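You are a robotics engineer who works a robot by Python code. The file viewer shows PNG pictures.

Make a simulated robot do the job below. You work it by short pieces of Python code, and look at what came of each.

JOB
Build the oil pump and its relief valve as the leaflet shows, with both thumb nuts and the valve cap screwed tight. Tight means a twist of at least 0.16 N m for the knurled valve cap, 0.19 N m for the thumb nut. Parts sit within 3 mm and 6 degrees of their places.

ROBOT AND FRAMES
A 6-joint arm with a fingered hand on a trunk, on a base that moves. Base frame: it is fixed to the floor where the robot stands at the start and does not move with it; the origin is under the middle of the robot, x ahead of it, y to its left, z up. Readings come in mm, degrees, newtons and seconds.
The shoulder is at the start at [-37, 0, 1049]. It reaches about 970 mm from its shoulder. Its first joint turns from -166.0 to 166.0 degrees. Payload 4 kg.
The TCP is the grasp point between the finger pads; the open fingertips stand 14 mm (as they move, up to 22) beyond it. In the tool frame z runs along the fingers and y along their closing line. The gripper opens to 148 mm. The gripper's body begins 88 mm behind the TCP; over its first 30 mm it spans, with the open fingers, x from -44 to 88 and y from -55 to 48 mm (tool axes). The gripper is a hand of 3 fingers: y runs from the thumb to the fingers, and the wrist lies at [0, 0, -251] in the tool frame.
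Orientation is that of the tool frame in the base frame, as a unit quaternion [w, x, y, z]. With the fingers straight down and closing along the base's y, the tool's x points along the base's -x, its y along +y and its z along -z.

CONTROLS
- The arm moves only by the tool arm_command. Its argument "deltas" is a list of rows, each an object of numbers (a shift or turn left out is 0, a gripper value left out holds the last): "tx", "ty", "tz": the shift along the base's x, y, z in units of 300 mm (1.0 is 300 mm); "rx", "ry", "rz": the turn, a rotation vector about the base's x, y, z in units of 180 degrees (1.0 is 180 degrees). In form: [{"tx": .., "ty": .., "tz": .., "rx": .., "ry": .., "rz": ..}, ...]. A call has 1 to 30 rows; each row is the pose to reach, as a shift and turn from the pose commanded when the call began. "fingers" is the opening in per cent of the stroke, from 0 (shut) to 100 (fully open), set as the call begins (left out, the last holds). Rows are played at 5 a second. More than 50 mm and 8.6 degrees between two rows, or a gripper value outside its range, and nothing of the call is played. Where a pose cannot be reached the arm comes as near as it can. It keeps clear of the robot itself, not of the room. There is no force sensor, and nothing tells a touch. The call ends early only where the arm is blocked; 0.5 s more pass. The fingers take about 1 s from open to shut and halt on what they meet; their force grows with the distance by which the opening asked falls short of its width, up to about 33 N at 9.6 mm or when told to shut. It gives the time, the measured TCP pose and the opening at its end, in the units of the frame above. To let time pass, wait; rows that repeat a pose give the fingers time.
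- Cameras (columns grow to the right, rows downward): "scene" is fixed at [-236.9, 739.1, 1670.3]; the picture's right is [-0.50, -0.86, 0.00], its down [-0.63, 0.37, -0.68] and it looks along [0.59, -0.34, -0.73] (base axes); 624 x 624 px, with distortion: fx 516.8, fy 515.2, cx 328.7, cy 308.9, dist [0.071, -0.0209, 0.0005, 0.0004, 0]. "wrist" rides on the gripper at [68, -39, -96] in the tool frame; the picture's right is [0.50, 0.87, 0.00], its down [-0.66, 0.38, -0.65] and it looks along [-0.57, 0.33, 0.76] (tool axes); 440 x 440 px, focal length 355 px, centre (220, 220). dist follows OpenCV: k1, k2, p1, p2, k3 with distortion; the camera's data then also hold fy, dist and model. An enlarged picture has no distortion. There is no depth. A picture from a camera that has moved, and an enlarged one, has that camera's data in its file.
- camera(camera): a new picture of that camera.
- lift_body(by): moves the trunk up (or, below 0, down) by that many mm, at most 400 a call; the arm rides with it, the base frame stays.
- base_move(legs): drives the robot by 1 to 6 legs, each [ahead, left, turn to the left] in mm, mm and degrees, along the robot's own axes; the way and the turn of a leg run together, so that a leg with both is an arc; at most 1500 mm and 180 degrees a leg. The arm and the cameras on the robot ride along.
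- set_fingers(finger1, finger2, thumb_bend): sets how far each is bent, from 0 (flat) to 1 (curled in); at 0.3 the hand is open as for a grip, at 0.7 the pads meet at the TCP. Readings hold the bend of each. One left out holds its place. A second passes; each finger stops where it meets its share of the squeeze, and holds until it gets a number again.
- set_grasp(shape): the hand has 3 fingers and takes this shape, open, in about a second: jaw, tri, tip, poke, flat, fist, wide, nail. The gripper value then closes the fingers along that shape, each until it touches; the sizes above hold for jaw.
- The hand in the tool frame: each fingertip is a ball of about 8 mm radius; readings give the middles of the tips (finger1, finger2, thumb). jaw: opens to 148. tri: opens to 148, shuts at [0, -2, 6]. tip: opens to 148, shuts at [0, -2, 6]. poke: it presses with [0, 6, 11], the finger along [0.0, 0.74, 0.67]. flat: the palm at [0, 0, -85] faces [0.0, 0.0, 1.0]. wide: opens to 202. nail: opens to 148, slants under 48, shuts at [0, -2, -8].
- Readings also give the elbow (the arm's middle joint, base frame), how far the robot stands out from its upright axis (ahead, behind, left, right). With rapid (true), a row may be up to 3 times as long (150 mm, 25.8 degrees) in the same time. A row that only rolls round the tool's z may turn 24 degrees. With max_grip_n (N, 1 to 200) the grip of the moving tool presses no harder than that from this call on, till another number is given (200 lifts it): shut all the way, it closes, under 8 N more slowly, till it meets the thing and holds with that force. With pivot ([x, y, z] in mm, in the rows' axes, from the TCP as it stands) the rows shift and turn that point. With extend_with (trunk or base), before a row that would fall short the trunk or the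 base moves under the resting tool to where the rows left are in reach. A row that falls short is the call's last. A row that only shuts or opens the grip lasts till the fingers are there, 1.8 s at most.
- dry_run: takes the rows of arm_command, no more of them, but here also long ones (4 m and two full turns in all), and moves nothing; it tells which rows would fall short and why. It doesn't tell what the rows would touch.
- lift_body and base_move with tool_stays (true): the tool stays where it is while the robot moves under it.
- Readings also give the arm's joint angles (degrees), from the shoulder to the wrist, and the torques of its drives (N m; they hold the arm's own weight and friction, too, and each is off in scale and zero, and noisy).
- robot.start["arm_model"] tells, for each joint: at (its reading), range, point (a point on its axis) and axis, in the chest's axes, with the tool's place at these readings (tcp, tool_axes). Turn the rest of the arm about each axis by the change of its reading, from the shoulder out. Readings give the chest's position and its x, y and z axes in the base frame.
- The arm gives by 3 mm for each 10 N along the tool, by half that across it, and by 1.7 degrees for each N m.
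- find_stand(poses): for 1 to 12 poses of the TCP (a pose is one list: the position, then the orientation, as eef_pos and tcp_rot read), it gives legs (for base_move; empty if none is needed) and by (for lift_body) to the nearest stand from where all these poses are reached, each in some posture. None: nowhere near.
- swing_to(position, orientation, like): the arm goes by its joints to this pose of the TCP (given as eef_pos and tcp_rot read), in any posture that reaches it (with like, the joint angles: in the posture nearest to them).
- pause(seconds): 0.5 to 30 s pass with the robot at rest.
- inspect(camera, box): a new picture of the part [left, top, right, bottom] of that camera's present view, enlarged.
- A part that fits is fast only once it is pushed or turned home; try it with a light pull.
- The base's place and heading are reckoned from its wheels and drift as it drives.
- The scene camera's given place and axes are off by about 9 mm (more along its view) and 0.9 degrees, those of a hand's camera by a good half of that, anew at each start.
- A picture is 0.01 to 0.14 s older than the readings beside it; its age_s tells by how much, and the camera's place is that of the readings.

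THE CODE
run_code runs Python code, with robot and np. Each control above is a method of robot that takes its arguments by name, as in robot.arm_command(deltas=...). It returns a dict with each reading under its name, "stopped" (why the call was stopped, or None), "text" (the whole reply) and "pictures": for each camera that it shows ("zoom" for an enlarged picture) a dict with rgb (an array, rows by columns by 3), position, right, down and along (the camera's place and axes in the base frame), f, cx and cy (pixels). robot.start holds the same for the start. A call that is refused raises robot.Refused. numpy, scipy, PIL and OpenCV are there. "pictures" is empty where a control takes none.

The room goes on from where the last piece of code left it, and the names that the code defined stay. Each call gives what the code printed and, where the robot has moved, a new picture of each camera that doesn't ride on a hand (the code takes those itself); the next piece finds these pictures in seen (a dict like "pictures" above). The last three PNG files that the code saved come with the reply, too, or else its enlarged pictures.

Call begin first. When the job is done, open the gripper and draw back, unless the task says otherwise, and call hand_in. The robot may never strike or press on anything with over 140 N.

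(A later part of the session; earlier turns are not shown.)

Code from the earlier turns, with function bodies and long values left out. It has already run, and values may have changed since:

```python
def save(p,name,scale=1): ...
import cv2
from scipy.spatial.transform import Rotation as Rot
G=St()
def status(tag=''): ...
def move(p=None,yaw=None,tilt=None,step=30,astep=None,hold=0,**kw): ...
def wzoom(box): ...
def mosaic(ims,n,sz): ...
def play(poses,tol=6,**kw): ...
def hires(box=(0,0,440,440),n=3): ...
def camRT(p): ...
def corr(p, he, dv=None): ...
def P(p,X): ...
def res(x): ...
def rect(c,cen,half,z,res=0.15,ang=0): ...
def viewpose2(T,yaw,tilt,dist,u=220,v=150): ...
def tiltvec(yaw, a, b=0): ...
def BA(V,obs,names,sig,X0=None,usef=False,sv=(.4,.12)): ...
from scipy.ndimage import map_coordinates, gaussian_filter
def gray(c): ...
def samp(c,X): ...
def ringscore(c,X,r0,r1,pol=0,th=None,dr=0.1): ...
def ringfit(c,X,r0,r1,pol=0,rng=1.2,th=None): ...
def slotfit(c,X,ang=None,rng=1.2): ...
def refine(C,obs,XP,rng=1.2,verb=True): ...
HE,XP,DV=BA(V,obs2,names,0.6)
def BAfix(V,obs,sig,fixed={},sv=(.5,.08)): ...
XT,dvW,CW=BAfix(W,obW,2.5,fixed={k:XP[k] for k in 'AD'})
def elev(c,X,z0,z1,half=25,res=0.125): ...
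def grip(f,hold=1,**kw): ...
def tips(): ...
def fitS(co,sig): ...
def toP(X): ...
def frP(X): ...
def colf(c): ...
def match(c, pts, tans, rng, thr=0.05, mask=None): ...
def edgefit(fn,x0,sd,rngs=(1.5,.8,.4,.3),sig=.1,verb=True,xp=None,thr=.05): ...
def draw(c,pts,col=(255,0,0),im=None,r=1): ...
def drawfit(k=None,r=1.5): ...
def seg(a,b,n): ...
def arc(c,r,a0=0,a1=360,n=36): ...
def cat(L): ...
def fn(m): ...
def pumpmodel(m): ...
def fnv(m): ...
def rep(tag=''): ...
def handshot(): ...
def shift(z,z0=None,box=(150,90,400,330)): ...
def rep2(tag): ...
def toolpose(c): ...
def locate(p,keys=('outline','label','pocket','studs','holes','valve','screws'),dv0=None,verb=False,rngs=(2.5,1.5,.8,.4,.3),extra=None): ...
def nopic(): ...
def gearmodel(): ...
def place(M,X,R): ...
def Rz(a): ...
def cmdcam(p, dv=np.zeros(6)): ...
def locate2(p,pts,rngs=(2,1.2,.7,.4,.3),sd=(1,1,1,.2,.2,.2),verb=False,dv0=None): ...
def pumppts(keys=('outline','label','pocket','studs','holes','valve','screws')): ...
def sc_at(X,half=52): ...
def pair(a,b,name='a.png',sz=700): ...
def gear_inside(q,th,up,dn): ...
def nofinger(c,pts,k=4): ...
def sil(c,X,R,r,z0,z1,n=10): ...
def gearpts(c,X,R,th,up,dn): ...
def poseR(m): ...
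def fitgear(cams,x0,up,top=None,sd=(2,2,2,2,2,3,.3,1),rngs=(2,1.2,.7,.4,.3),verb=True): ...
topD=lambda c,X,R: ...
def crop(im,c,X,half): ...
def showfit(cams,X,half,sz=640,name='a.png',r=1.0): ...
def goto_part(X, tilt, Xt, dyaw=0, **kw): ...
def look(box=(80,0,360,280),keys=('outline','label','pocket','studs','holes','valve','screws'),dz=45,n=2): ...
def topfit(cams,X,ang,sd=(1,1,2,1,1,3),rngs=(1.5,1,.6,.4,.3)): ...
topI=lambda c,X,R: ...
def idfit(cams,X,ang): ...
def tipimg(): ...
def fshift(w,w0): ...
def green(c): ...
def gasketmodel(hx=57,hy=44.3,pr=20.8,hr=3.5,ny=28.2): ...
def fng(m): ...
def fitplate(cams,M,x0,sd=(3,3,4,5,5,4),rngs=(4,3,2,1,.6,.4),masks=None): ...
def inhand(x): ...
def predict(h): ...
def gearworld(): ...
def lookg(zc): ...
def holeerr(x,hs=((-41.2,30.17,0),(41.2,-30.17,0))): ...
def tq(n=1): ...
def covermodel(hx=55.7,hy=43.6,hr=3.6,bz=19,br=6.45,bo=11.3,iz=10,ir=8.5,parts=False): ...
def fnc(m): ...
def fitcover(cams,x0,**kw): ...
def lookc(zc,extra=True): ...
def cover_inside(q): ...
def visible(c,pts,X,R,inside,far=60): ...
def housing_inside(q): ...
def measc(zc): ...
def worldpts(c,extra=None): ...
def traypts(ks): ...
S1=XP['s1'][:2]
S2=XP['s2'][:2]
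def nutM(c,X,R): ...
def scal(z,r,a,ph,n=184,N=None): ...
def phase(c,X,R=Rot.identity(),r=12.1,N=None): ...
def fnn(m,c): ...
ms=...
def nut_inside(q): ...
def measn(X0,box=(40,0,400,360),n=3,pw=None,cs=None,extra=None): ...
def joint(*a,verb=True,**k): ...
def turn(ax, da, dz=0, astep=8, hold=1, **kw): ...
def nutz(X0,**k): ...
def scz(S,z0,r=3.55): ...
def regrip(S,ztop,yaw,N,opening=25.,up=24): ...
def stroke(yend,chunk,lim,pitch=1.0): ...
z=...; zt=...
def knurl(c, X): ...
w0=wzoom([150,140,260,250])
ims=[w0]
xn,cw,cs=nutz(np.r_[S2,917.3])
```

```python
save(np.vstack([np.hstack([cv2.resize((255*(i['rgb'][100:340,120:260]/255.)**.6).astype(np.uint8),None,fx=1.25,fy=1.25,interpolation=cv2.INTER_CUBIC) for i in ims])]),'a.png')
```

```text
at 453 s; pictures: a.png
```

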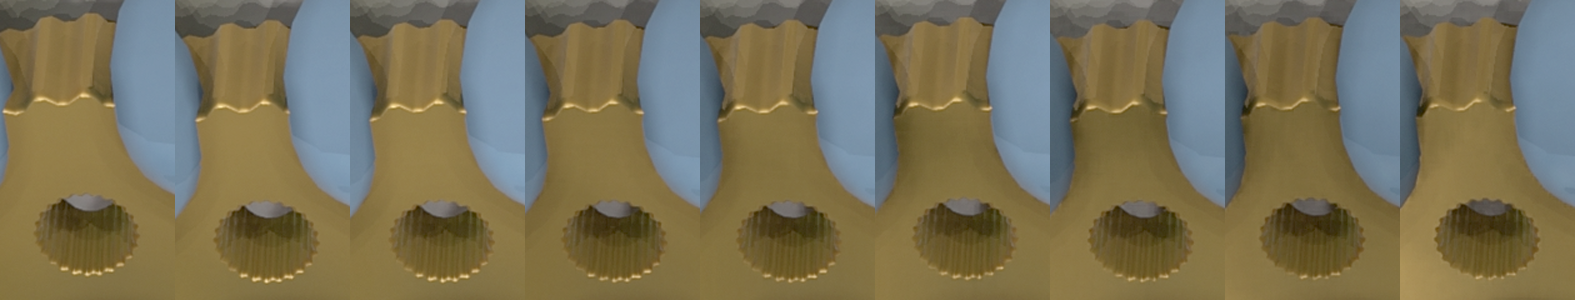

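```python
zt=917.2
grip(25,hold=2); move([S2[0]-.2,S2[1]-.3,G.p[2]+24],step=12); turn(G.p,126-G.yaw,astep=20,hold=0); turn(G.p,-4,hold=1); b1=tq(8)[6]; turn(G.p,-4,hold=1); b2=tq(8)[6]; print('baseline',b1,b2)
move([S2[0]-.2,S2[1]-.3,zt+1.5],step=10,hold=1); print(tq(8)); grip(0,hold=3,max_grip_n=14); print('held',tq(6),tips().ravel(),G.last['grip_width'])
def kn(): return wzoom([150,140,260,250])
def strip(ims): save(np.hstack([(255*(i['rgb'][60:340,100:280]/255.)**.7).astype(np.uint8) for i in ims]),'a.png')
ims=[kn()]
for k in range(8):
    turn(G.p,-6,hold=1); t=tq(6); print(G.yaw,t[6].round(3),t,tips().ravel()); ims.append(kn())
    if t[6]>.37: break
strip(ims)
```

```text
baseline 0.04125 0.036250000000000004
[ -1.58 -15.83  -0.17  -4.01  -0.04   0.08   0.06]
held [ -1.76 -16.54  -0.2   -4.21   0.1    0.1    0.11] [ 15.4   8.3   6.  -14.5   9.3   6.1   0.3 -17.8   6.6] 20.8
112 0.128 [ -1.27 -17.48  -0.2   -4.84  -0.11  -0.15   0.13] [ 13.1   8.5   6.6 -16.    8.    5.9   0.3 -17.8   6.6]
106 0.13 [ -1.37 -17.18  -0.29  -4.47  -0.02   0.41   0.13] [ 15.4   8.    6.5 -14.8   8.7   5.1   0.1 -17.7   4.9]
100 0.192 [ -1.33 -16.96  -0.18  -3.91   0.07   0.65   0.19] [ 13.6   9.2   5.8 -14.7   8.7   5.7   0.4 -17.2   4.9]
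94 0.24 [ -1.51 -17.4   -0.1   -4.7    0.05   0.     0.24] [ 13.9   8.2   5.5 -14.7   8.7   5.7   0.4 -17.2   4.9]
88 0.258 [ -1.16 -17.47  -0.2   -4.81  -0.01  -0.06   0.26] [ 15.6   7.9   6.3 -14.3   8.3   5.    0.4 -17.2   4.9]
82 0.253 [ -1.43 -17.44  -0.15  -4.83   0.05  -0.06   0.25] [ 15.6   7.9   6.3 -14.3   8.3   5.   -0.6 -17.3   6.4]
76 0.298 [ -1.44 -17.48  -0.23  -4.73   0.06   0.     0.3 ] [ 15.6   7.9   6.3 -14.3   8.3   5.   -0.6 -17.3   6.4]
70 0.313 [ -1.08 -17.35  -0.09  -4.59  -0.01   0.04   0.31] [ 15.6   7.9   6.3 -14.9   8.2   4.6  -0.6 -17.3   6.4]
at 500 s; pictures: scene, a.png
```

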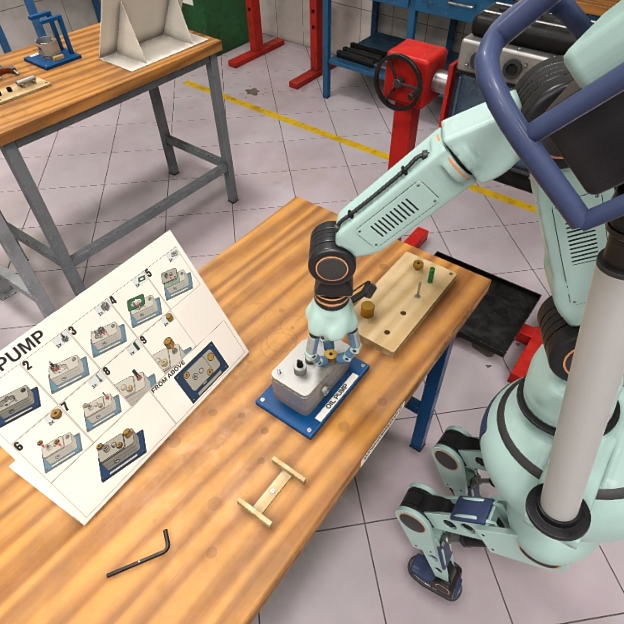

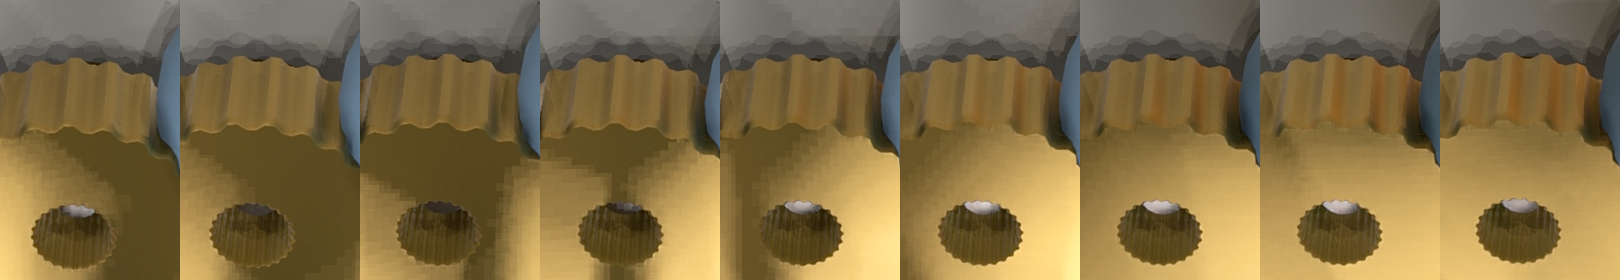

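```python
ims=[kn()]
for k in range(2):
    turn(G.p,-5,hold=1); t=tq(8); print(G.yaw,t[6].round(3),t,tips().ravel()); ims.append(kn())
    if t[6]>.35: break
turn(G.p,5,hold=1); grip(25,hold=2); move(G.p+[0,0,60],step=12); print('nut z',scz(S2,917.2)[:3])
n=XT['n1']
# finger directions against the spring and plunger at the pick
for k in ('sp','pt'): d=XT[k][:2]-n[:2]; print(k,np.degrees(np.arctan2(d[1],d[0])),np.linalg.norm(d))
move([400,200,985],yaw=45,fingers=28.); move([n[0],n[1],930],yaw=68-20,hold=1); move([n[0],n[1],900],step=12,hold=2); status()
c=locate2(hires((40,0,400,360),2),traypts(['n1','sp']),verb=True,sd=(1,1,.5,.1,.1,.1))
save(np.hstack([cv2.resize(np.hstack([i['rgb'][60:340,100:280] for i in ims]),None,fx=1.5,fy=1.5)[:420],cv2.resize(sc_at(G.p)['rgb'],(420,420))]),'a.png')
```

```text
65 0.331 [  0.12 -17.54  -0.16  -4.75  -0.3    0.01   0.33] [ 15.6   7.9   6.3 -15.7   9.2   4.9  -0.6 -17.3   6.4]
60 0.366 [ -0.02 -17.57  -0.18  -4.77  -0.27  -0.03   0.37] [ 15.6   7.9   6.3 -15.7   9.2   4.9  -0.6 -17.3   6.4]
nut z (np.float64(917.2181809680253), np.float64(0.13932233091241422), np.float32(0.8612611))
sp 177.49556744648794 51.84191285568713
pt 143.32811342728192 95.50798096965462
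 t 517.1 pos [451.6  78.9 898.3] err [ 0.15 -1.02 -1.7 ] yaw 47.6 rerr [-0.36 -0.04 -0.35] w 42.3 q7 -148.4 
x [ 0.42 -1.07 -0.42 -0.01 -0.01  0.  ] sd [0.1  0.21 0.33 0.1  0.1  0.1 ] inl [64] / [156]
at 517 s; pictures: scene, a.png
```

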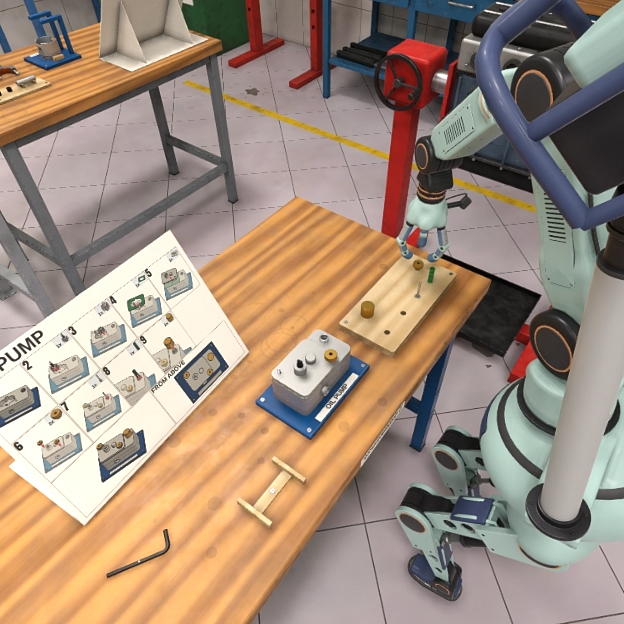

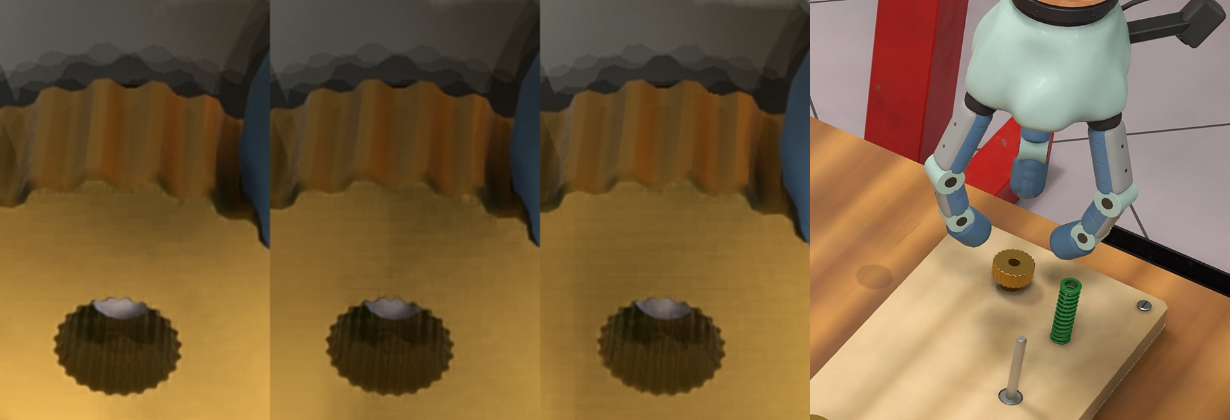

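```python
move([n[0]-c['dv'][0],n[1]-c['dv'][1],900],yaw=66,hold=1); move([G.p[0],G.p[1],860.6-c['dv'][2]],step=10,hold=2); status()
c=locate2(hires((40,0,400,360),2),traypts(['n1','sp']),verb=True,sd=(1,1,.5,.1,.1,.1)); e=c['T']-n; print(e)
if np.hypot(*e[:2])>.7: move(G.p-[e[0],e[1],0],hold=2)
grip(0,hold=3,max_grip_n=10); status(); print(tips())
move(G.p+[0,0,12],step=4); move(G.p+[0,0,110],step=15); status(); print(tips())
move([*S1,980],yaw=56,step=25); move([*S1,938],step=8,hold=2); status()
N2w=cat([arc(np.r_[S2,917.25],3.55,n=30)])
NM=cat([arc([0,0,0],3.55,n=40),arc([0,0,0],12.0,n=120),arc([0,0,-9.75],12.0,n=120)])
def measn(X0,box=(40,0,400,360),n=3):
    pw=hires(box,n); cs=sc_at(np.array(X0)-[0,0,10]); c0=cmdcam(pw)
    x,cw=joint(pw,cs,NM,np.r_[X0,0,0,0],nut_inside,sdx=(3,3,3,2,2,.01),world=worldpts(c0,N2w),rngs=(3,1.8,.9,.7,.6)); return x,cw,cs
xn,cw,cs=measn(G.p-[0,0,1])
showfit([cw,cs],xn[:3]-[0,0,12],40,sz=480)
```

```text
t 519.3 pos [451.4  79.3 860.6] err [ 0.37 -1.69 -0.42] yaw 65.9 rerr [-0.32 -0.35 -0.08] w 42.3 q7 -167.0 
x [ 0.8  -0.32 -0.57 -0.   -0.02  0.01] sd [0.04 0.16 0.19 0.1  0.09 0.09] inl [75] / [156]
[0.37 0.75 0.47]
 t 521.8 pos [451.3  79.1 861.2] err [ 0.65 -1.14  0.18] yaw 65.9 rerr [-0.32 -0.35 -0.08] w 22.7 q7 -167.1 
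[[ 15.2   9.    5.2]
 [-15.3   8.7   6.3]
 [  0.  -18.6   4.7]]
 t 524.9 pos [451.2  79.  982.4] err [ 0.55 -1.24 -0.62] yaw 65.9 rerr [-0.29 -0.19 -0.08] w 22.7 q7 -165.7 
[[ 15.2   9.    5.2]
 [-15.3   8.7   6.3]
 [  0.  -18.6   4.7]]
 t 530.8 pos [297.2 526.4 936.8] err [-0.29 -0.28 -1.2 ] yaw 56.3 rerr [-0.15  0.05  0.31] w 21.4 q7 -83.9 
part [297.19 526.42 936.99   0.57   1.16   0.  ] dv [-0.75  1.25 -1.88 -0.12  0.03  0.14] inl [72, 68, 125] [138, 134, 175]
at 531 s; pictures: scene, a.png
```

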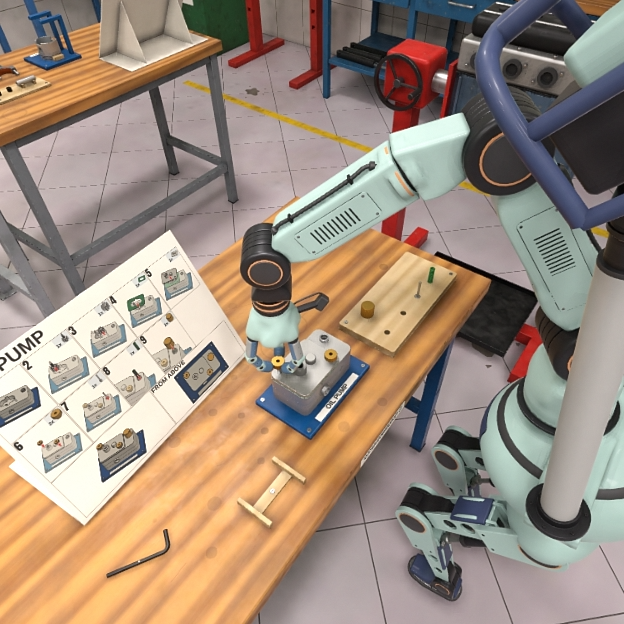

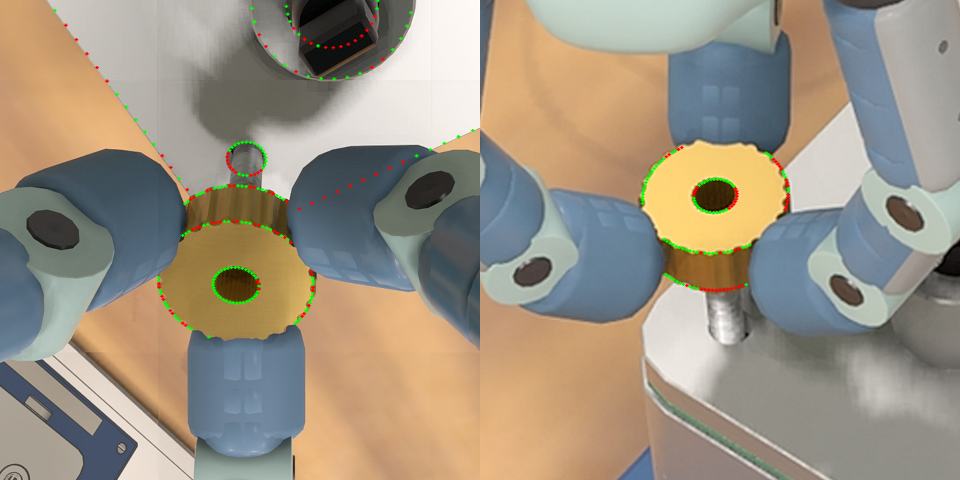

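```python
goto_part(xn[:3],xn[3:5]*.7,[*S1,933],step=2); xn,cw,cs=measn(np.r_[S1,933]); t0=tq(3); print(t0)
for z in (930,928,926,924,922.5,921.2,920):
    e=np.clip(S1-xn[:2],-.5,.5)*.6
    move(G.p+[e[0],e[1],z-xn[2]],step=1,hold=2); t=tq(2)-t0; print(z,G.p,t[[0,1,3,5]])
    xn,cw,cs=measn(np.r_[S1,z])
    if xn[2]-z>.9 or t[1]>1.0: break
showfit([cw,cs],xn[:3]-[0,0,10],45,sz=440)
```

```text
part [297.34 526.73 932.84  -1.17  -0.07   0.  ] dv [-0.64  0.89 -2.11 -0.21 -0.01  0.08] inl [70, 89, 124] [139, 137, 177]
[ -2.17 -20.63  -0.23  -4.46  -0.04   0.13   0.06]
930 [297.87 526.92 931.17] [-0.1  -0.14 -0.04  0.01]
part [297.38 526.83 930.59  -1.45   0.03  -0.  ] dv [-0.68  1.07 -1.54 -0.22  0.    0.05] inl [69, 94, 125] [138, 137, 174]
928 [297.94 526.83 928.58] [-0.22 -0.24 -0.2   0.02]
part [297.48 526.98 928.3   -1.57   0.21   0.  ] dv [-0.68  1.29 -1.26 -0.2  -0.    0.05] inl [65, 89, 106] [134, 137, 161]
926 [297.95 526.65 926.28] [ 0.48 -0.31 -0.06 -0.06]
part [297.68 526.73 925.67  -1.36   0.69  -0.  ] dv [-0.42  1.17 -1.63 -0.19 -0.02  0.  ] inl [66, 81, 99] [134, 136, 143]
924 [297.84 526.62 924.61] [ 0.17 -0.28 -0.19 -0.05]
part [297.6  526.8  923.96  -1.47   0.68  -0.  ] dv [-0.44  1.15 -1.5  -0.21  0.02 -0.  ] inl [67, 92, 87] [136, 136, 136]
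922.5 [297.77 526.55 923.15] [ 0.14 -0.92 -0.29 -0.09]
part [297.33 526.77 921.9    0.34   1.41   0.  ] dv [-0.66  1.24 -1.81 -0.17  0.05 -0.03] inl [78, 84, 85] [139, 135, 133]
921.2 [297.87 526.5  922.45] [ 0.17 -0.03 -0.12 -0.02]
part [297.27 526.74 921.85   0.36   1.17   0.  ] dv [-0.86  1.41 -1.28 -0.18  0.06 -0.  ] inl [80, 84, 89] [140, 136, 131]
920 [298.   526.47 920.6 ] [ 0.19  2.53  1.09 -0.03]
part [297.29 526.72 921.8    0.29   1.37   0.  ] dv [-1.03  1.49 -0.28 -0.15  0.02 -0.  ] inl [74, 88, 93] [138, 136, 131]
at 543 s; pictures: scene, a.png
```

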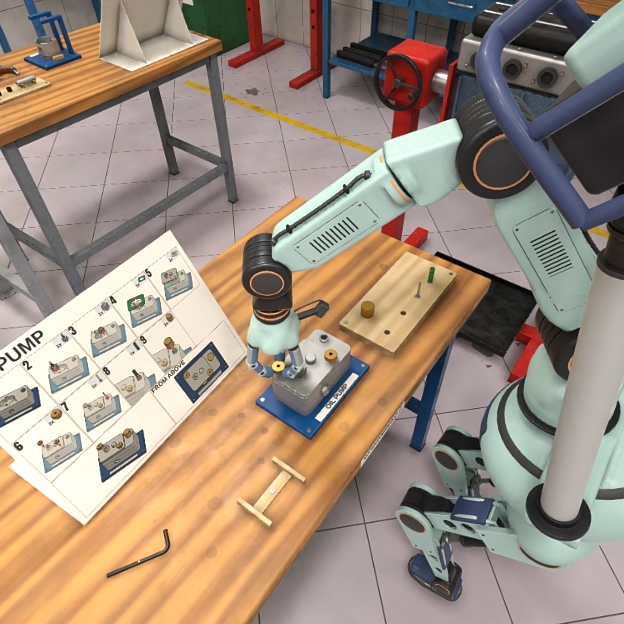

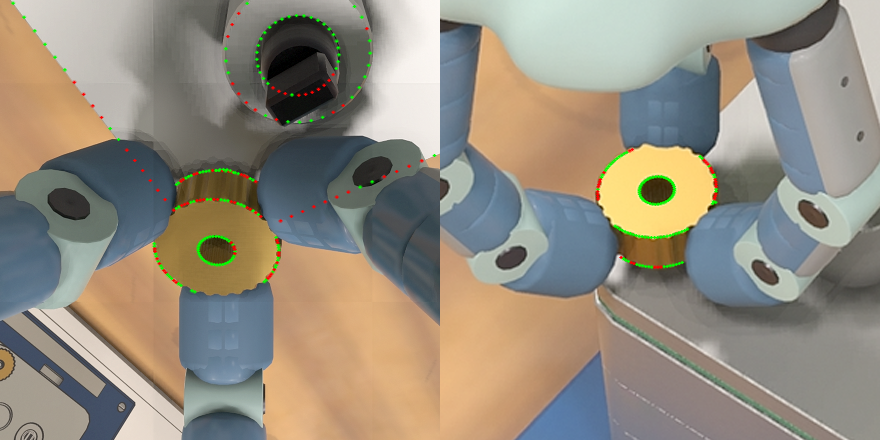

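```python
move(G.p+[0,0,.8],hold=0); print(scz(S1,921.3)[:3])
turn(S1+[.4,-.5],-47,dz=-.15); print(tq(2),tips().ravel())
AX1=S1+[.4,-.5]
def short_stroke(ax,zc,y0,y1,N,chunk=50,lim=9,opening=22.):
    grip(opening,hold=1); move([ax[0],ax[1],zc],tilt=[0,0,0],hold=0) if np.any(G.tilt) or np.linalg.norm(G.p-[ax[0],ax[1],zc])>.01 else None
    turn(G.p,y0-G.yaw,astep=20,hold=1); grip(0,hold=2,max_grip_n=N); log=[]
    while G.yaw>y1+.5:
        da=-min(chunk,G.yaw-y1); turn(G.p,da,dz=da/360,hold=0); log.append(G.last['joint torques'][6])
        if log[-1]>lim: break
    r=np.hypot(tips()[:,0],tips()[:,1]).mean()
    return log,r
zt=921.2
for k in range(8):
    log,r=short_stroke(AX1,zt+1.3,59,9,7); zt-=50/360; print(k,log,'r %.1f'%r,G.last['joint torques'])
    if r<16 or log[-1]>.2: break
grip(22,hold=1); turn(G.p,59-G.yaw,astep=20,hold=1); z=scz(S1,zt); print(zt,z[:3]); save(z[3],'a.png',.7)
```

```text
(np.float64(921.6146390512214), np.float64(0.004610196372484546), np.float32(0.9187453))
[ -2.09 -18.44  -0.27  -3.33   0.08   0.78   0.09] [ 14.9   7.9   5.8 -13.6   8.8   6.2  -0.3 -17.9   5.7]
0 [0.1] r 18.4 [-2.52, -20.74, -0.09, -4.08, 0.01, 0.13, 0.1]
1 [0.08] r 17.6 [-2.2, -21.17, -0.19, -4.34, 0.1, 0.84, 0.08]
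2 [0.1] r 18.0 [-1.86, -20.77, -0.25, -4.72, 0.0, 0.21, 0.1]
3 [0.09] r 17.2 [-2.14, -21.86, -0.11, -5.08, 0.0, -0.01, 0.09]
4 [0.04] r 17.5 [-2.17, -21.41, -0.34, -5.0, -0.04, -0.67, 0.04]
5 [0.03] r 17.8 [-2.14, -21.66, -0.34, -4.59, 0.16, 0.15, 0.03]
6 [0.01] r 18.1 [-2.3, -20.74, -0.11, -4.21, -0.1, 0.12, 0.01]
7 [0.0] r 17.9 [-2.06, -22.7, -0.1, -5.14, -0.04, -0.03, 0.0]
920.0888888888887 (np.float64(920.4442977736979), np.float64(0.008707495787794487), np.float32(0.91661197))
at 590 s; pictures: scene, a.png
```

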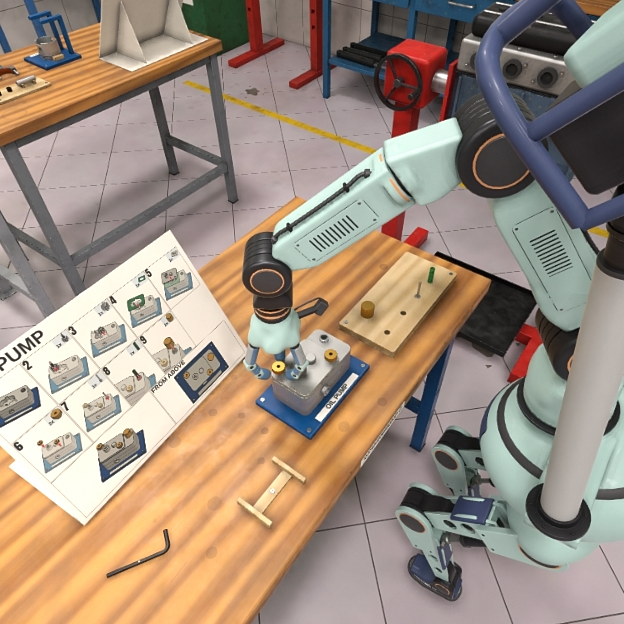

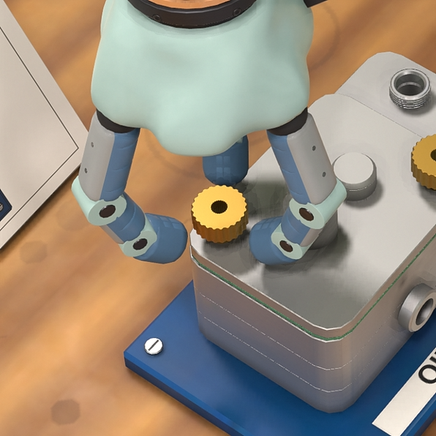

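```python
zt=z[0]; out=[]
for k in range(26):
    log,r=short_stroke(AX1,zt+1.2,59,9,7,chunk=50 if zt>917.8 else 25,lim=.17); zt-=48/360; out.append((log,round(r,1)))
    if r<16: break
    if log[-1]>.15:
        t=tq(4)[6]; out.append(t)
        if t>.14: break
    if k%7==6:
        grip(22,hold=1); turn(G.p,59-G.yaw,astep=20,hold=1); z=scz(S1,zt); print(k,zt,z[0]); zt=z[0]
print(out); status(); print(tips().ravel())
grip(22,hold=1); turn(G.p,59-G.yaw,astep=20,hold=1); z=scz(S1,zt); print(zt,z[:3]); zt=z[0]; save(z[3],'a.png',.7)
```

```text
6 919.5109644403647 919.5475746051917
13 918.6142412718584 918.5948614506436
[([0.07], np.float64(18.0)), ([0.03], np.float64(18.2)), ([0.05], np.float64(18.1)), ([0.07], np.float64(17.3)), ([0.08], np.float64(18.4)), ([0.08], np.float64(18.2)), ([0.08], np.float64(18.0)), ([0.04], np.float64(17.8)), ([0.1], np.float64(17.9)), ([0.02], np.float64(18.3)), ([0.1], np.float64(18.9)), ([0.05], np.float64(18.3)), ([0.1], np.float64(17.3)), ([0.11], np.float64(18.3)), ([0.04], np.float64(17.4)), ([0.01], np.float64(17.7)), ([0.03], np.float64(18.3)), ([0.01], np.float64(17.6)), ([0.07], np.float64(18.0)), ([0.01], np.float64(15.5))]
 t 700.1 pos [297.7 526.1 919.9] err [-0.19 -0.08  0.92] yaw 8.9 rerr [-0.23 -0.02 -0.05] w 22.2 q7 -36.4 
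[ 13.1   8.3   4.5 -13.8   6.    2.9   0.4 -16.    3.2]
917.7948614506437 (np.float64(917.820587804448), np.float64(0.04861959051866113), np.float32(0.91236603))
at 703 s; pictures: scene, a.png
```

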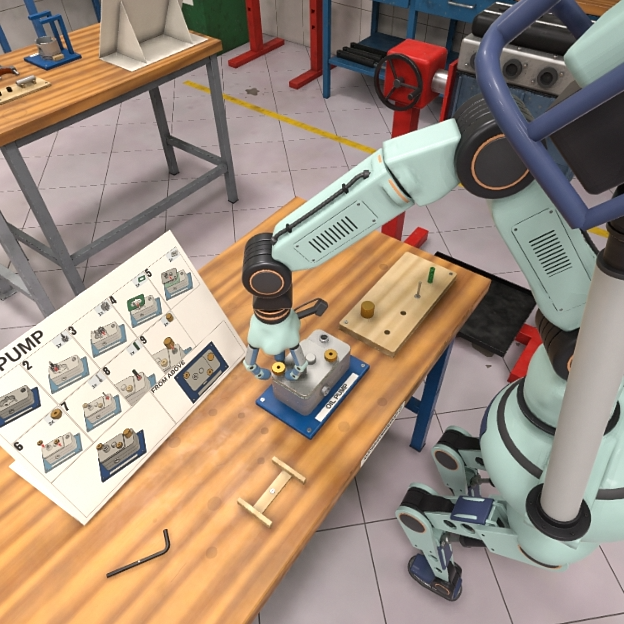

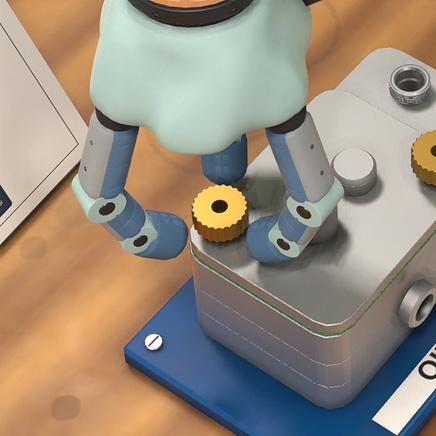

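```python
for k in range(8):
    log,r=short_stroke(AX1,zt+.1,59,9,12,chunk=25,lim=.2); t=tq(6)[6]; zt=max(zt-48/360,917.2); print(k,log,round(r,1),tips()[:,2],'avg %.3f'%t)
    if t>.17: break
status(); save(kn(),'a.png',.7)
```

```text
0 [0.03, 0.14] 14.0 [4.7 6.2 6.1] avg 0.105
1 [0.05, 0.08] 17.3 [5.7 7.  6.6] avg 0.112
2 [0.16, 0.22] 17.6 [5.2 5.7 5.1] avg 0.208
 t 727.6 pos [297.3 524.8 916.4] err [-0.59 -1.38 -1.12] yaw 9.3 rerr [-0.1  -0.24  0.29] w 21.1 q7 -36.6
at 728 s; pictures: scene, a.png
```

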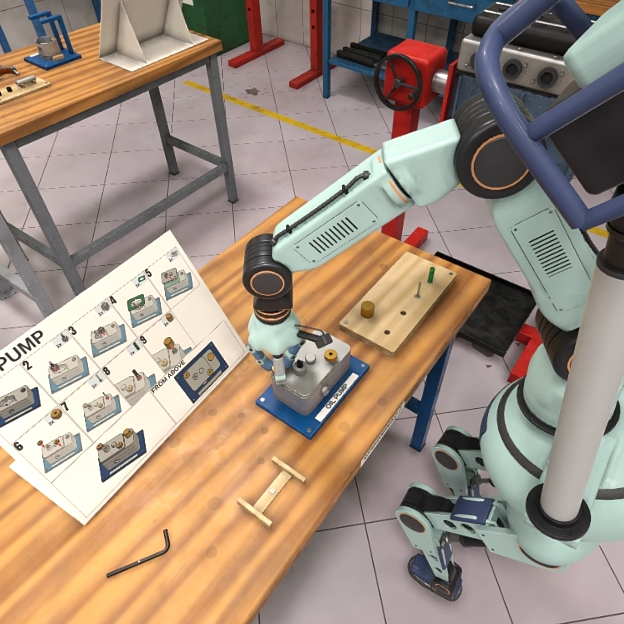

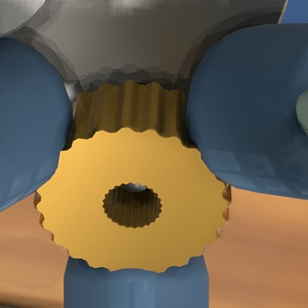

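```python
done=False
for s_ in range(3):
    grip(22,hold=1); move([*AX1,917.9],hold=0); turn(G.p,59-G.yaw,astep=20,hold=1); grip(0,hold=3,max_grip_n=14); print('held',tq(4)[6],tips().ravel()); ims=[kn()]
    while G.yaw>11:
        turn(G.p,-6.2,hold=1); t=tq(6); print('%.0f'%G.yaw,t[6].round(3),t[[0,1,5]],'r %.1f'%np.hypot(tips()[:,0],tips()[:,1]).mean()); ims.append(kn())
        if t[6]>.345: done=True; break
    if done: break
strip(ims)
```

```text
held 0.12 [ 15.    8.    4.9 -14.9   8.5   4.5  -0.7 -17.7   4.8]
53 0.172 [ -2.31 -22.26  -0.04] r 17.8
47 0.163 [ -1.98 -22.57   0.03] r 17.7
40 0.215 [ -2.17 -22.48   0.43] r 16.9
34 0.198 [ -2.63 -22.3    0.14] r 17.0
28 0.237 [ -2.31 -21.73   0.1 ] r 17.1
22 0.228 [ -2.11 -22.57   0.09] r 17.1
16 0.287 [ -2.27 -22.18   0.09] r 16.7
9 0.283 [ -2.08 -22.27   0.06] r 17.3
held 0.075 [ 14.8   9.4   5.1 -14.8   8.8   5.8   0.  -17.9   5.2]
53 0.055 [ -1.44 -20.73   0.23] r 17.6
47 0.177 [ -1.72 -21.01   0.1 ] r 17.5
40 0.287 [ -2.1  -20.55   0.29] r 17.8
34 0.307 [ -1.95 -20.62   0.22] r 17.8
28 0.347 [ -2.   -20.48   0.21] r 17.2
at 780 s; pictures: scene, a.png
```

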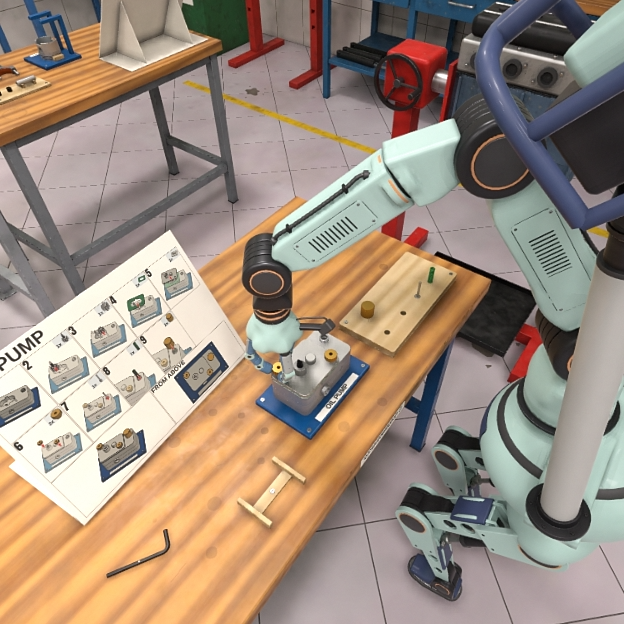

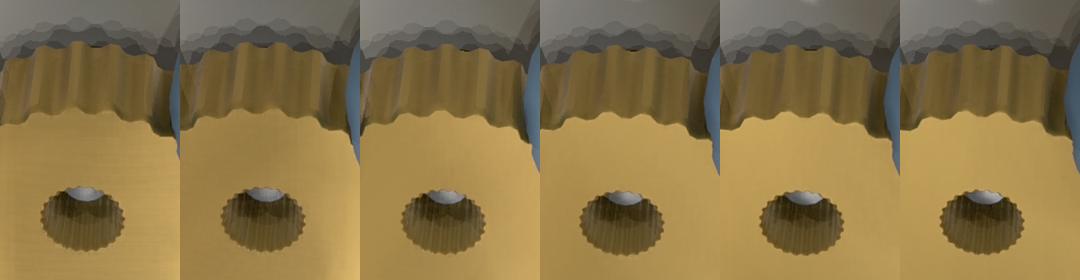

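```python
turn(G.p,-4,hold=1); print(tq(8)[6])
turn(G.p,8,hold=1); grip(22,hold=2); move(G.p+[0,0,45],step=12); print('nut z',scz(S1,917.2)[:3])
move([S2[0]-.2,S2[1]-.3,G.p[2]],yaw=118,fingers=25.); move([S2[0]-.2,S2[1]-.3,918.2],step=10,hold=1); print('free',tq(6)[6])
grip(0,hold=3,max_grip_n=14); print('held',tq(4)[6],tips().ravel()); ims=[kn()]
while G.yaw>72:
    turn(G.p,-5,hold=1); t=tq(6); print('%.0f'%G.yaw,t[6].round(3),t[[0,1,5]],'r %.1f'%np.hypot(tips()[:,0],tips()[:,1]).mean()); ims.append(kn())
    if t[6]>.345: break
turn(G.p,8,hold=1); grip(25,hold=2); move(G.p+[0,0,60],step=12); print('nut z',scz(S2,917.2)[:3])
strip(ims)
```

```text
0.33624999999999994
nut z (np.float64(917.3814308766018), np.float64(0.08687252525508647), np.float32(0.6121694))
free 0.07
held 0.0675 [ 16.    9.5   4.7 -14.6   8.8   6.7   0.3 -17.9   4.7]
113 0.217 [ -1.33 -15.81   0.19] r 17.4
108 0.212 [ -1.19 -15.73  -0.05] r 17.8
103 0.142 [ -1.42 -15.43   0.66] r 17.2
98 0.125 [ -1.21 -15.28   1.09] r 17.0
93 0.215 [ -1.04 -15.19   1.01] r 17.0
88 0.328 [ -1.03 -15.05   1.15] r 17.3
83 0.418 [ -0.84 -15.36   0.84] r 17.6
nut z (np.float64(917.2080732135581), np.float64(0.23529736123517847), np.float32(0.7455776))
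at 826 s; pictures: scene, a.png
```

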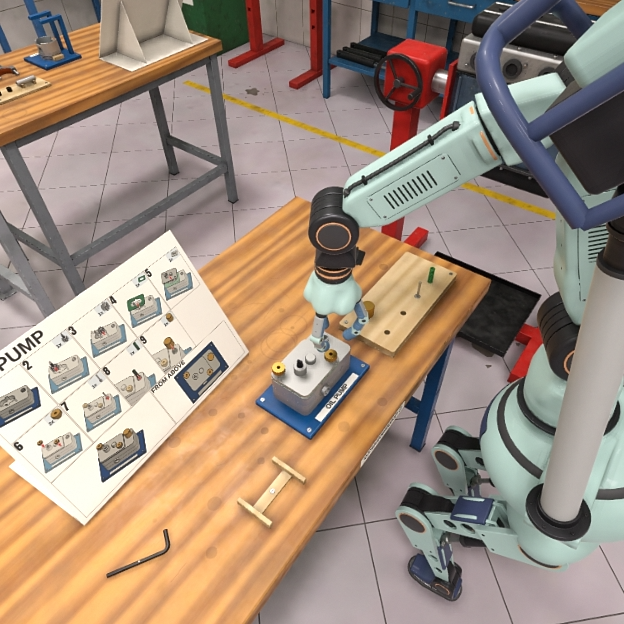

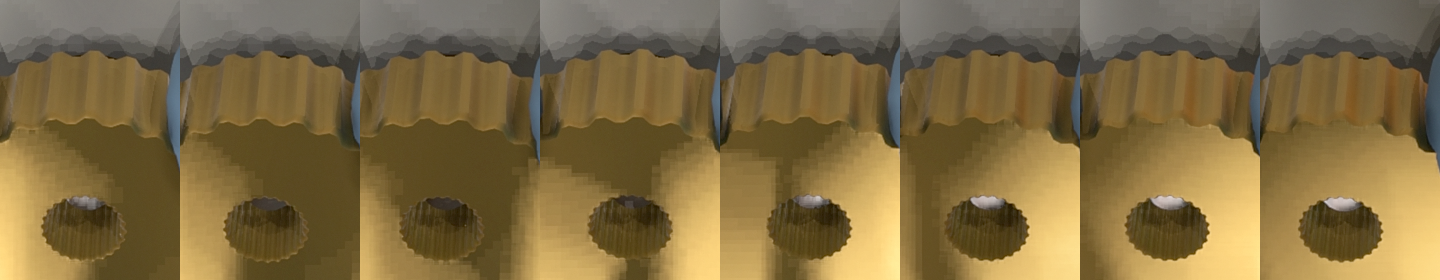

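```python
n=XT['pt']
move([330,300,990],yaw=66,fingers=18.); move([n[0],n[1],960]); move([n[0],n[1],912],step=12,hold=2)
def plgpts(c,X): return cat([arc(X,2.0,n=24),place(sil(c,X,Rot.identity(),2.7,-42,-2,20),X,Rot.identity()),arc([X[0],X[1],841.3],6.5,n=30)])
p=hires((40,0,400,360),2); c=locate2(p,cat([plgpts(cmdcam(p),n),traypts(['sp'])]),verb=True,sd=(1,1,.5,.1,.1,.1))
move([n[0]-c['dv'][0],n[1]-c['dv'][1],887.6-c['dv'][2]],step=8,hold=2); status()
p=hires((100,60,340,300),2); c=locate2(p,plgpts(cmdcam(p),n),verb=True,sd=(1,1,.5,.1,.1,.1)); print(c['T']-n,tips())
showfit([c,sc_at(G.p)],n-[0,0,15],40,sz=440)
```

```text
x [-0.15  0.23 -0.68  0.07  0.05 -0.01] sd [0.07 0.1  0.19 0.08 0.08 0.06] inl [75] / [142]
 t 831.3 pos [373.5 135.7 887.5] err [-1.5  -1.03 -0.78] yaw 65.9 rerr [-0.13 -0.22 -0.08] w 25.4 q7 -158.1 
x [-0.25 -0.44 -1.14  0.09 -0.04  0.  ] sd [0.06 0.27 0.34 0.09 0.08 0.1 ] inl [43] / [94]
[-0.1  -0.67 -0.64] [[ 17.7  11.    6.1]
 [-18.5  10.3   5.6]
 [ -0.3 -20.7   5.6]]
at 831 s; pictures: scene, a.png
```

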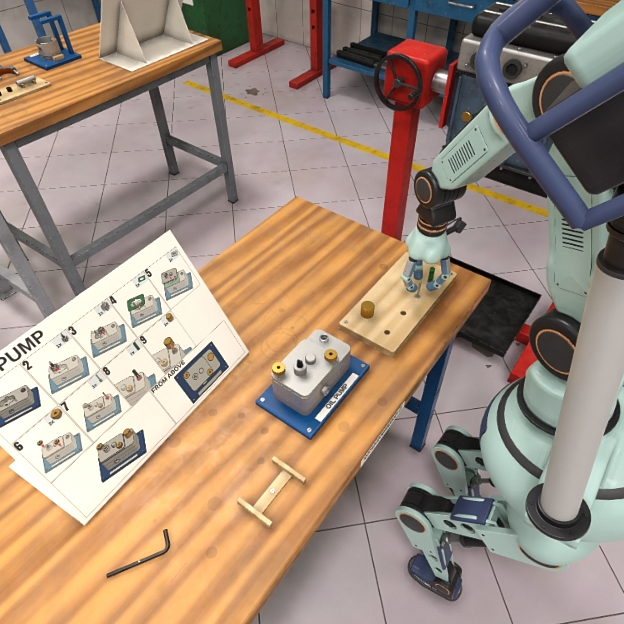

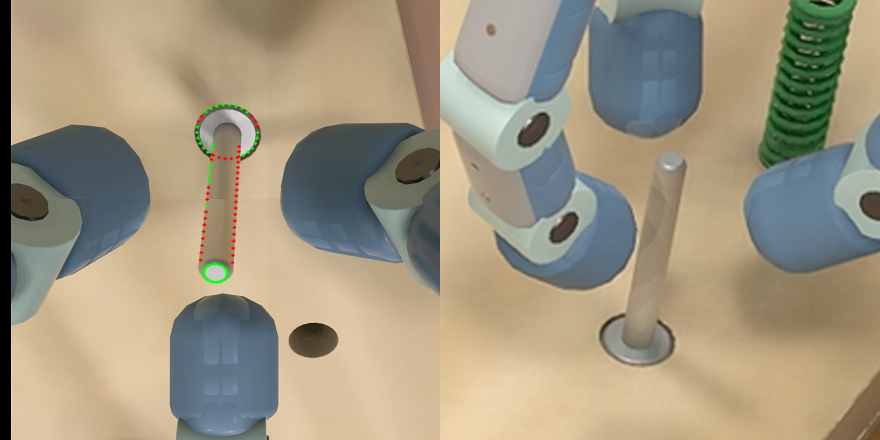

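```python
move(G.p+[0,.6,0],hold=2); grip(0,hold=5,max_grip_n=5); status(); print(tips())
z1=sc_at(G.p-[0,0,20])
move(G.p+[0,0,8],step=3); move(G.p+[0,0,24],step=6,hold=2); status(); print(tips())
z2=sc_at(G.p-[0,0,30]); w=hires((100,40,340,280),2)
save(mosaic([z1,z2,w],3,480),'a.png')
```

```text
t 834.2 pos [374.5 135.4 887.8] err [-0.5  -1.93 -0.48] yaw 65.9 rerr [-0.13 -0.22 -0.08] w 2.6 q7 -157.9 
[[ 8.9  5.   5.6]
 [-6.   4.   5.7]
 [ 0.2 -7.8  6. ]]
 t 836.5 pos [374.3 134.4 919. ] err [-0.7  -2.93 -1.28] yaw 65.9 rerr [-0.13 -0.22 -0.08] w 2.6 q7 -157.4 
[[ 9.3  5.3  5.1]
 [-6.   4.   5.7]
 [ 0.2 -7.8  6. ]]
at 837 s; pictures: scene, a.png
```

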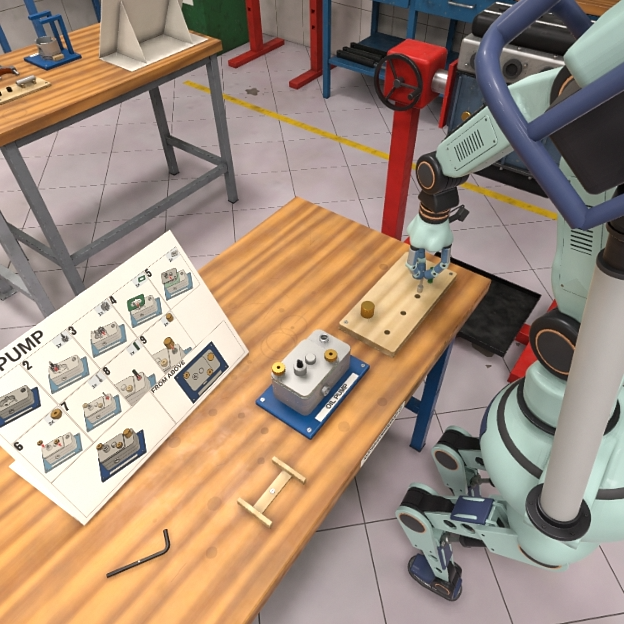

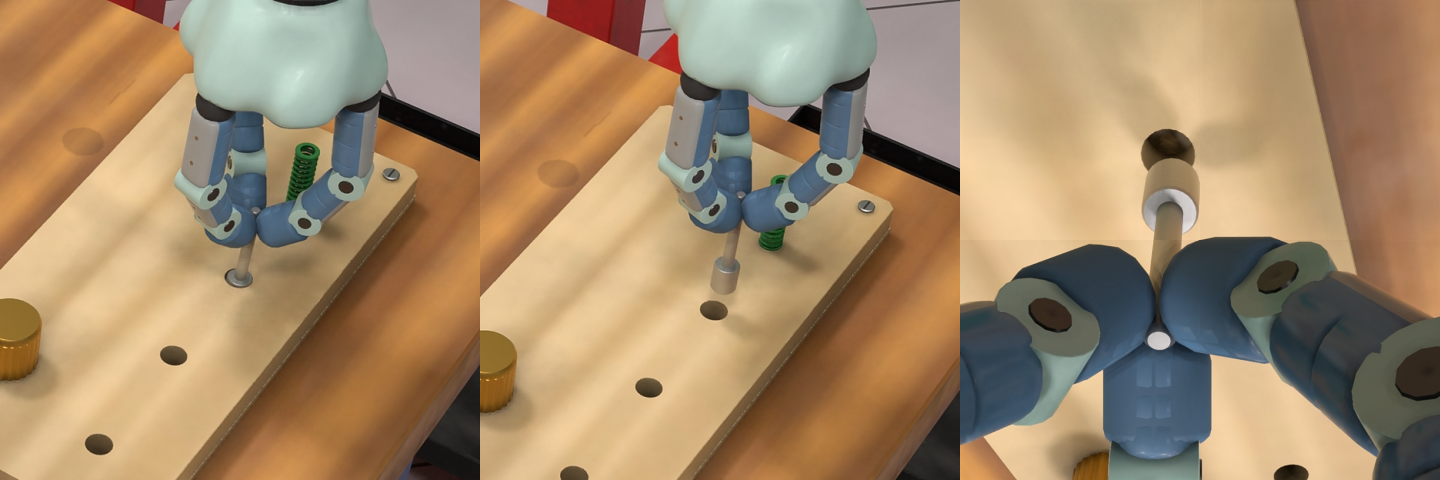

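```python
VX=XP['v'][:2]
move(G.p+[0,0,80],step=12); move([*VX,1000],step=15); move([*VX,974],step=8,hold=2); status(); print(tips())
PL=dict(L=46.,H=16.,r=6.0)
def plg_inside(q):
    r=np.hypot(q[...,0],q[...,1]); z=q[...,2]; return ((r<2.8)&(z<-.2)&(z>-PL['L']))|((r<PL['r']-.2)&(z<-PL['L']-.2)&(z>-PL['L']-PL['H']))
def plgM(c,X,R,p=None):
    p=p or PL; L,H,r=p['L'],p['H'],p['r']
    return cat([arc([0,0,0],2.0,n=24),sil(c,X,R,3.0,-L+1,-20,16),arc([0,0,-L],3.0,n=20),arc([0,0,-L],r,n=36),sil(c,X,R,r,-L-H+1,-L-1,12),arc([0,0,-L-H],r,n=36)])
N2w=cat([arc(np.r_[S2,917.25],3.55,n=30)])
pw=hires((60,0,380,320),3); cs=sc_at(G.p-[0,0,50]); cw=locate2(pw,worldpts(cmdcam(pw),N2w),verb=True)
def fnp(m):
    p=dict(L=m[6],H=m[7],r=m[8]); return [(c,*place(plgM(c,m[:3],poseR(m),p),m[:3],poseR(m)),k) for c,k in zip((cw,cs),ms)]
m=np.r_[cw['T']+[0,0,.5],0,0,0,46,16,6]
for rg in ((4,3,2),(1.2,.8,.5,.4)):
    ms=[visible(c,place(plgM(c,m[:3],poseR(m)),m[:3],poseR(m))[0],m[:3],poseR(m),plg_inside) for c in (cw,cs)]
    m=edgefit(fnp,m,[2,2,2,4,4,.01,1.5,3,.4],rngs=rg); PL.update(L=m[6],H=m[7],r=m[8])
showfit([cw,cs],m[:3]-[0,0,42],45,sz=560)
```

```text
t 843.9 pos [332.2 407.3 972.7] err [-1.   -2.02 -1.3 ] yaw 65.9 rerr [-0.19 -0.12 -0.08] w 2.5 q7 -107.6 
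[[ 9.   5.2  5.6]
 [-5.8  4.2  6.1]
 [ 0.2 -7.8  6. ]]
x [-0.34 -0.38 -1.42 -0.08 -0.27  0.09] sd [0.06 0.07 0.09 0.04 0.03 0.03] inl [281] / [640]
x [331.69 407.14 973.69   0.22  -0.06  -0.    45.98  15.24   6.21] sd [0.18 0.18 0.25 0.25 0.25 0.01 0.36 0.48 0.09] inl [78, 81] / [172, 172]
x [331.67 407.08 973.75   0.31  -0.03  -0.    46.    14.85   6.39] sd [0.05 0.06 0.08 0.07 0.07 0.01 0.14 0.17 0.03] inl [107, 92] / [172, 172]
at 844 s; pictures: scene, a.png
```

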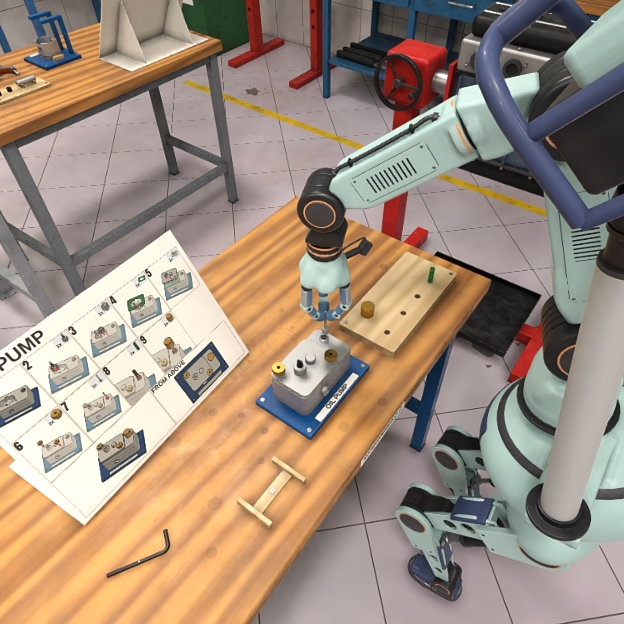

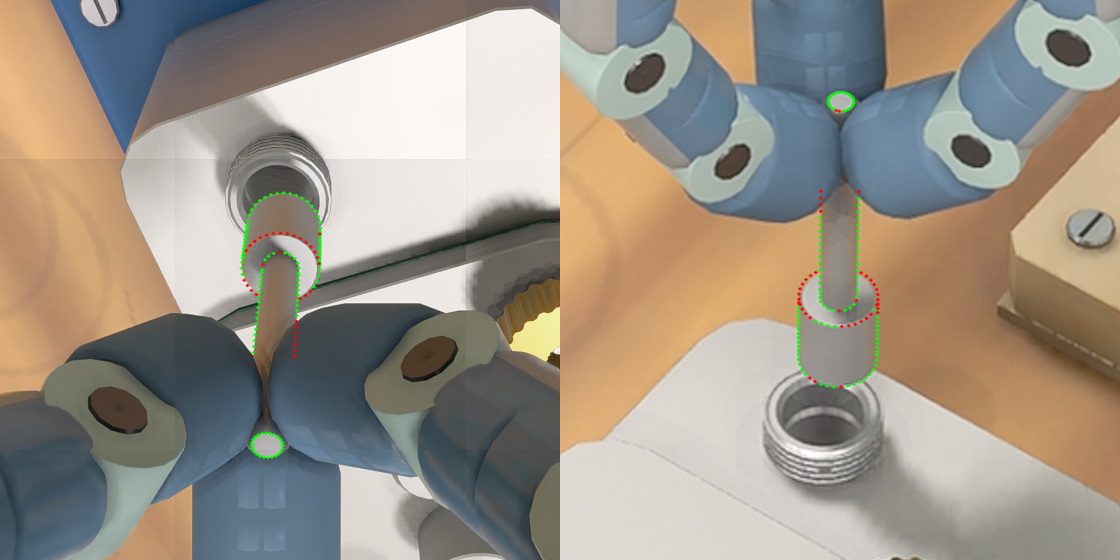

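```python
def measp(z,head=True):
    pw=hires((60,0,380,320),3); cs=sc_at(np.r_[VX,max(z-45,905)]); cw=locate2(pw,worldpts(cmdcam(pw),N2w))
    m=np.r_[VX,z,0,0,0]
    for rg in ((2.5,1.5),(.8,.5,.4)):
        ms=[]
        for c in (cw,cs):
            p=place(plgM(c,m[:3],poseR(m)),m[:3],poseR(m))[0]; ms.append(visible(c,p,m[:3],poseR(m),plg_inside)&(p[:,2]>899))
        m=edgefit(lambda m:[(c,*place(plgM(c,m[:3],poseR(m)),m[:3],poseR(m)),k) for c,k in zip((cw,cs),ms)],m,[2,2,2,2,2,.01],rngs=rg,verb=False)
    b=m[:3]+poseR(m).apply([0,0,-61]); print('top',m[:3]-np.r_[VX,0],'tilt',m[3:5],'head',b-np.r_[VX,0],'dv',cw['dv'][:3],[int((abs(e)<.15).sum()) for e in G.fit[2]]); return m,b,cw,cs
goto_part(m[:3],m[3:5],[*VX,966],step=3); m,b,cw,cs=measp(966); t0=tq(3)
for z in (963,959,953,946):
    e=np.clip(VX-b[:2],-.6,.6)*(.9 if z>955 else .4)
    move(G.p+[e[0],e[1],z-m[2]],step=1.5,hold=2); t=tq(2)-t0; print(z,t[[0,1,3,5]])
    m,b,cw,cs=measp(z)
    if m[2]-z>1 or t[1]>1 or np.hypot(*m[3:5])>2: break
showfit([cw,cs],m[:3]-[0,0,30],45,sz=440)
```

```text
top [ -0.07  -0.04 966.55] tilt [-0.05  0.07] head [ -0.14  -0.09 905.55] dv [-0.41 -0.46 -0.8 ] [123, 100]
963 [ 0.31 -0.44 -0.12  0.05]
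top [ -0.03   0.24 963.3 ] tilt [-0.02  0.02] head [ -0.04   0.22 902.3 ] dv [-0.49 -0.29 -0.48] [115, 96]
959 [ 0.25 -0.4   0.19 -0.02]
top [  0.22  -0.11 958.18] tilt [0.26 0.02] head [  0.2    0.17 897.18] dv [-0.54 -0.02 -1.24] [106, 93]
953 [ 0.21 -0.24  0.01 -0.02]
top [  0.25  -0.16 953.72] tilt [0.43 0.11] head [  0.14   0.3  892.72] dv [-0.48  0.   -0.55] [105, 80]
946 [ 0.09 -0.49  0.13 -0.04]
top [  0.29   0.42 945.52] tilt [0.04 0.52] head [ -0.27   0.46 884.52] dv [-0.13  0.29 -1.04] [107, 69]
at 853 s; pictures: scene, a.png
```

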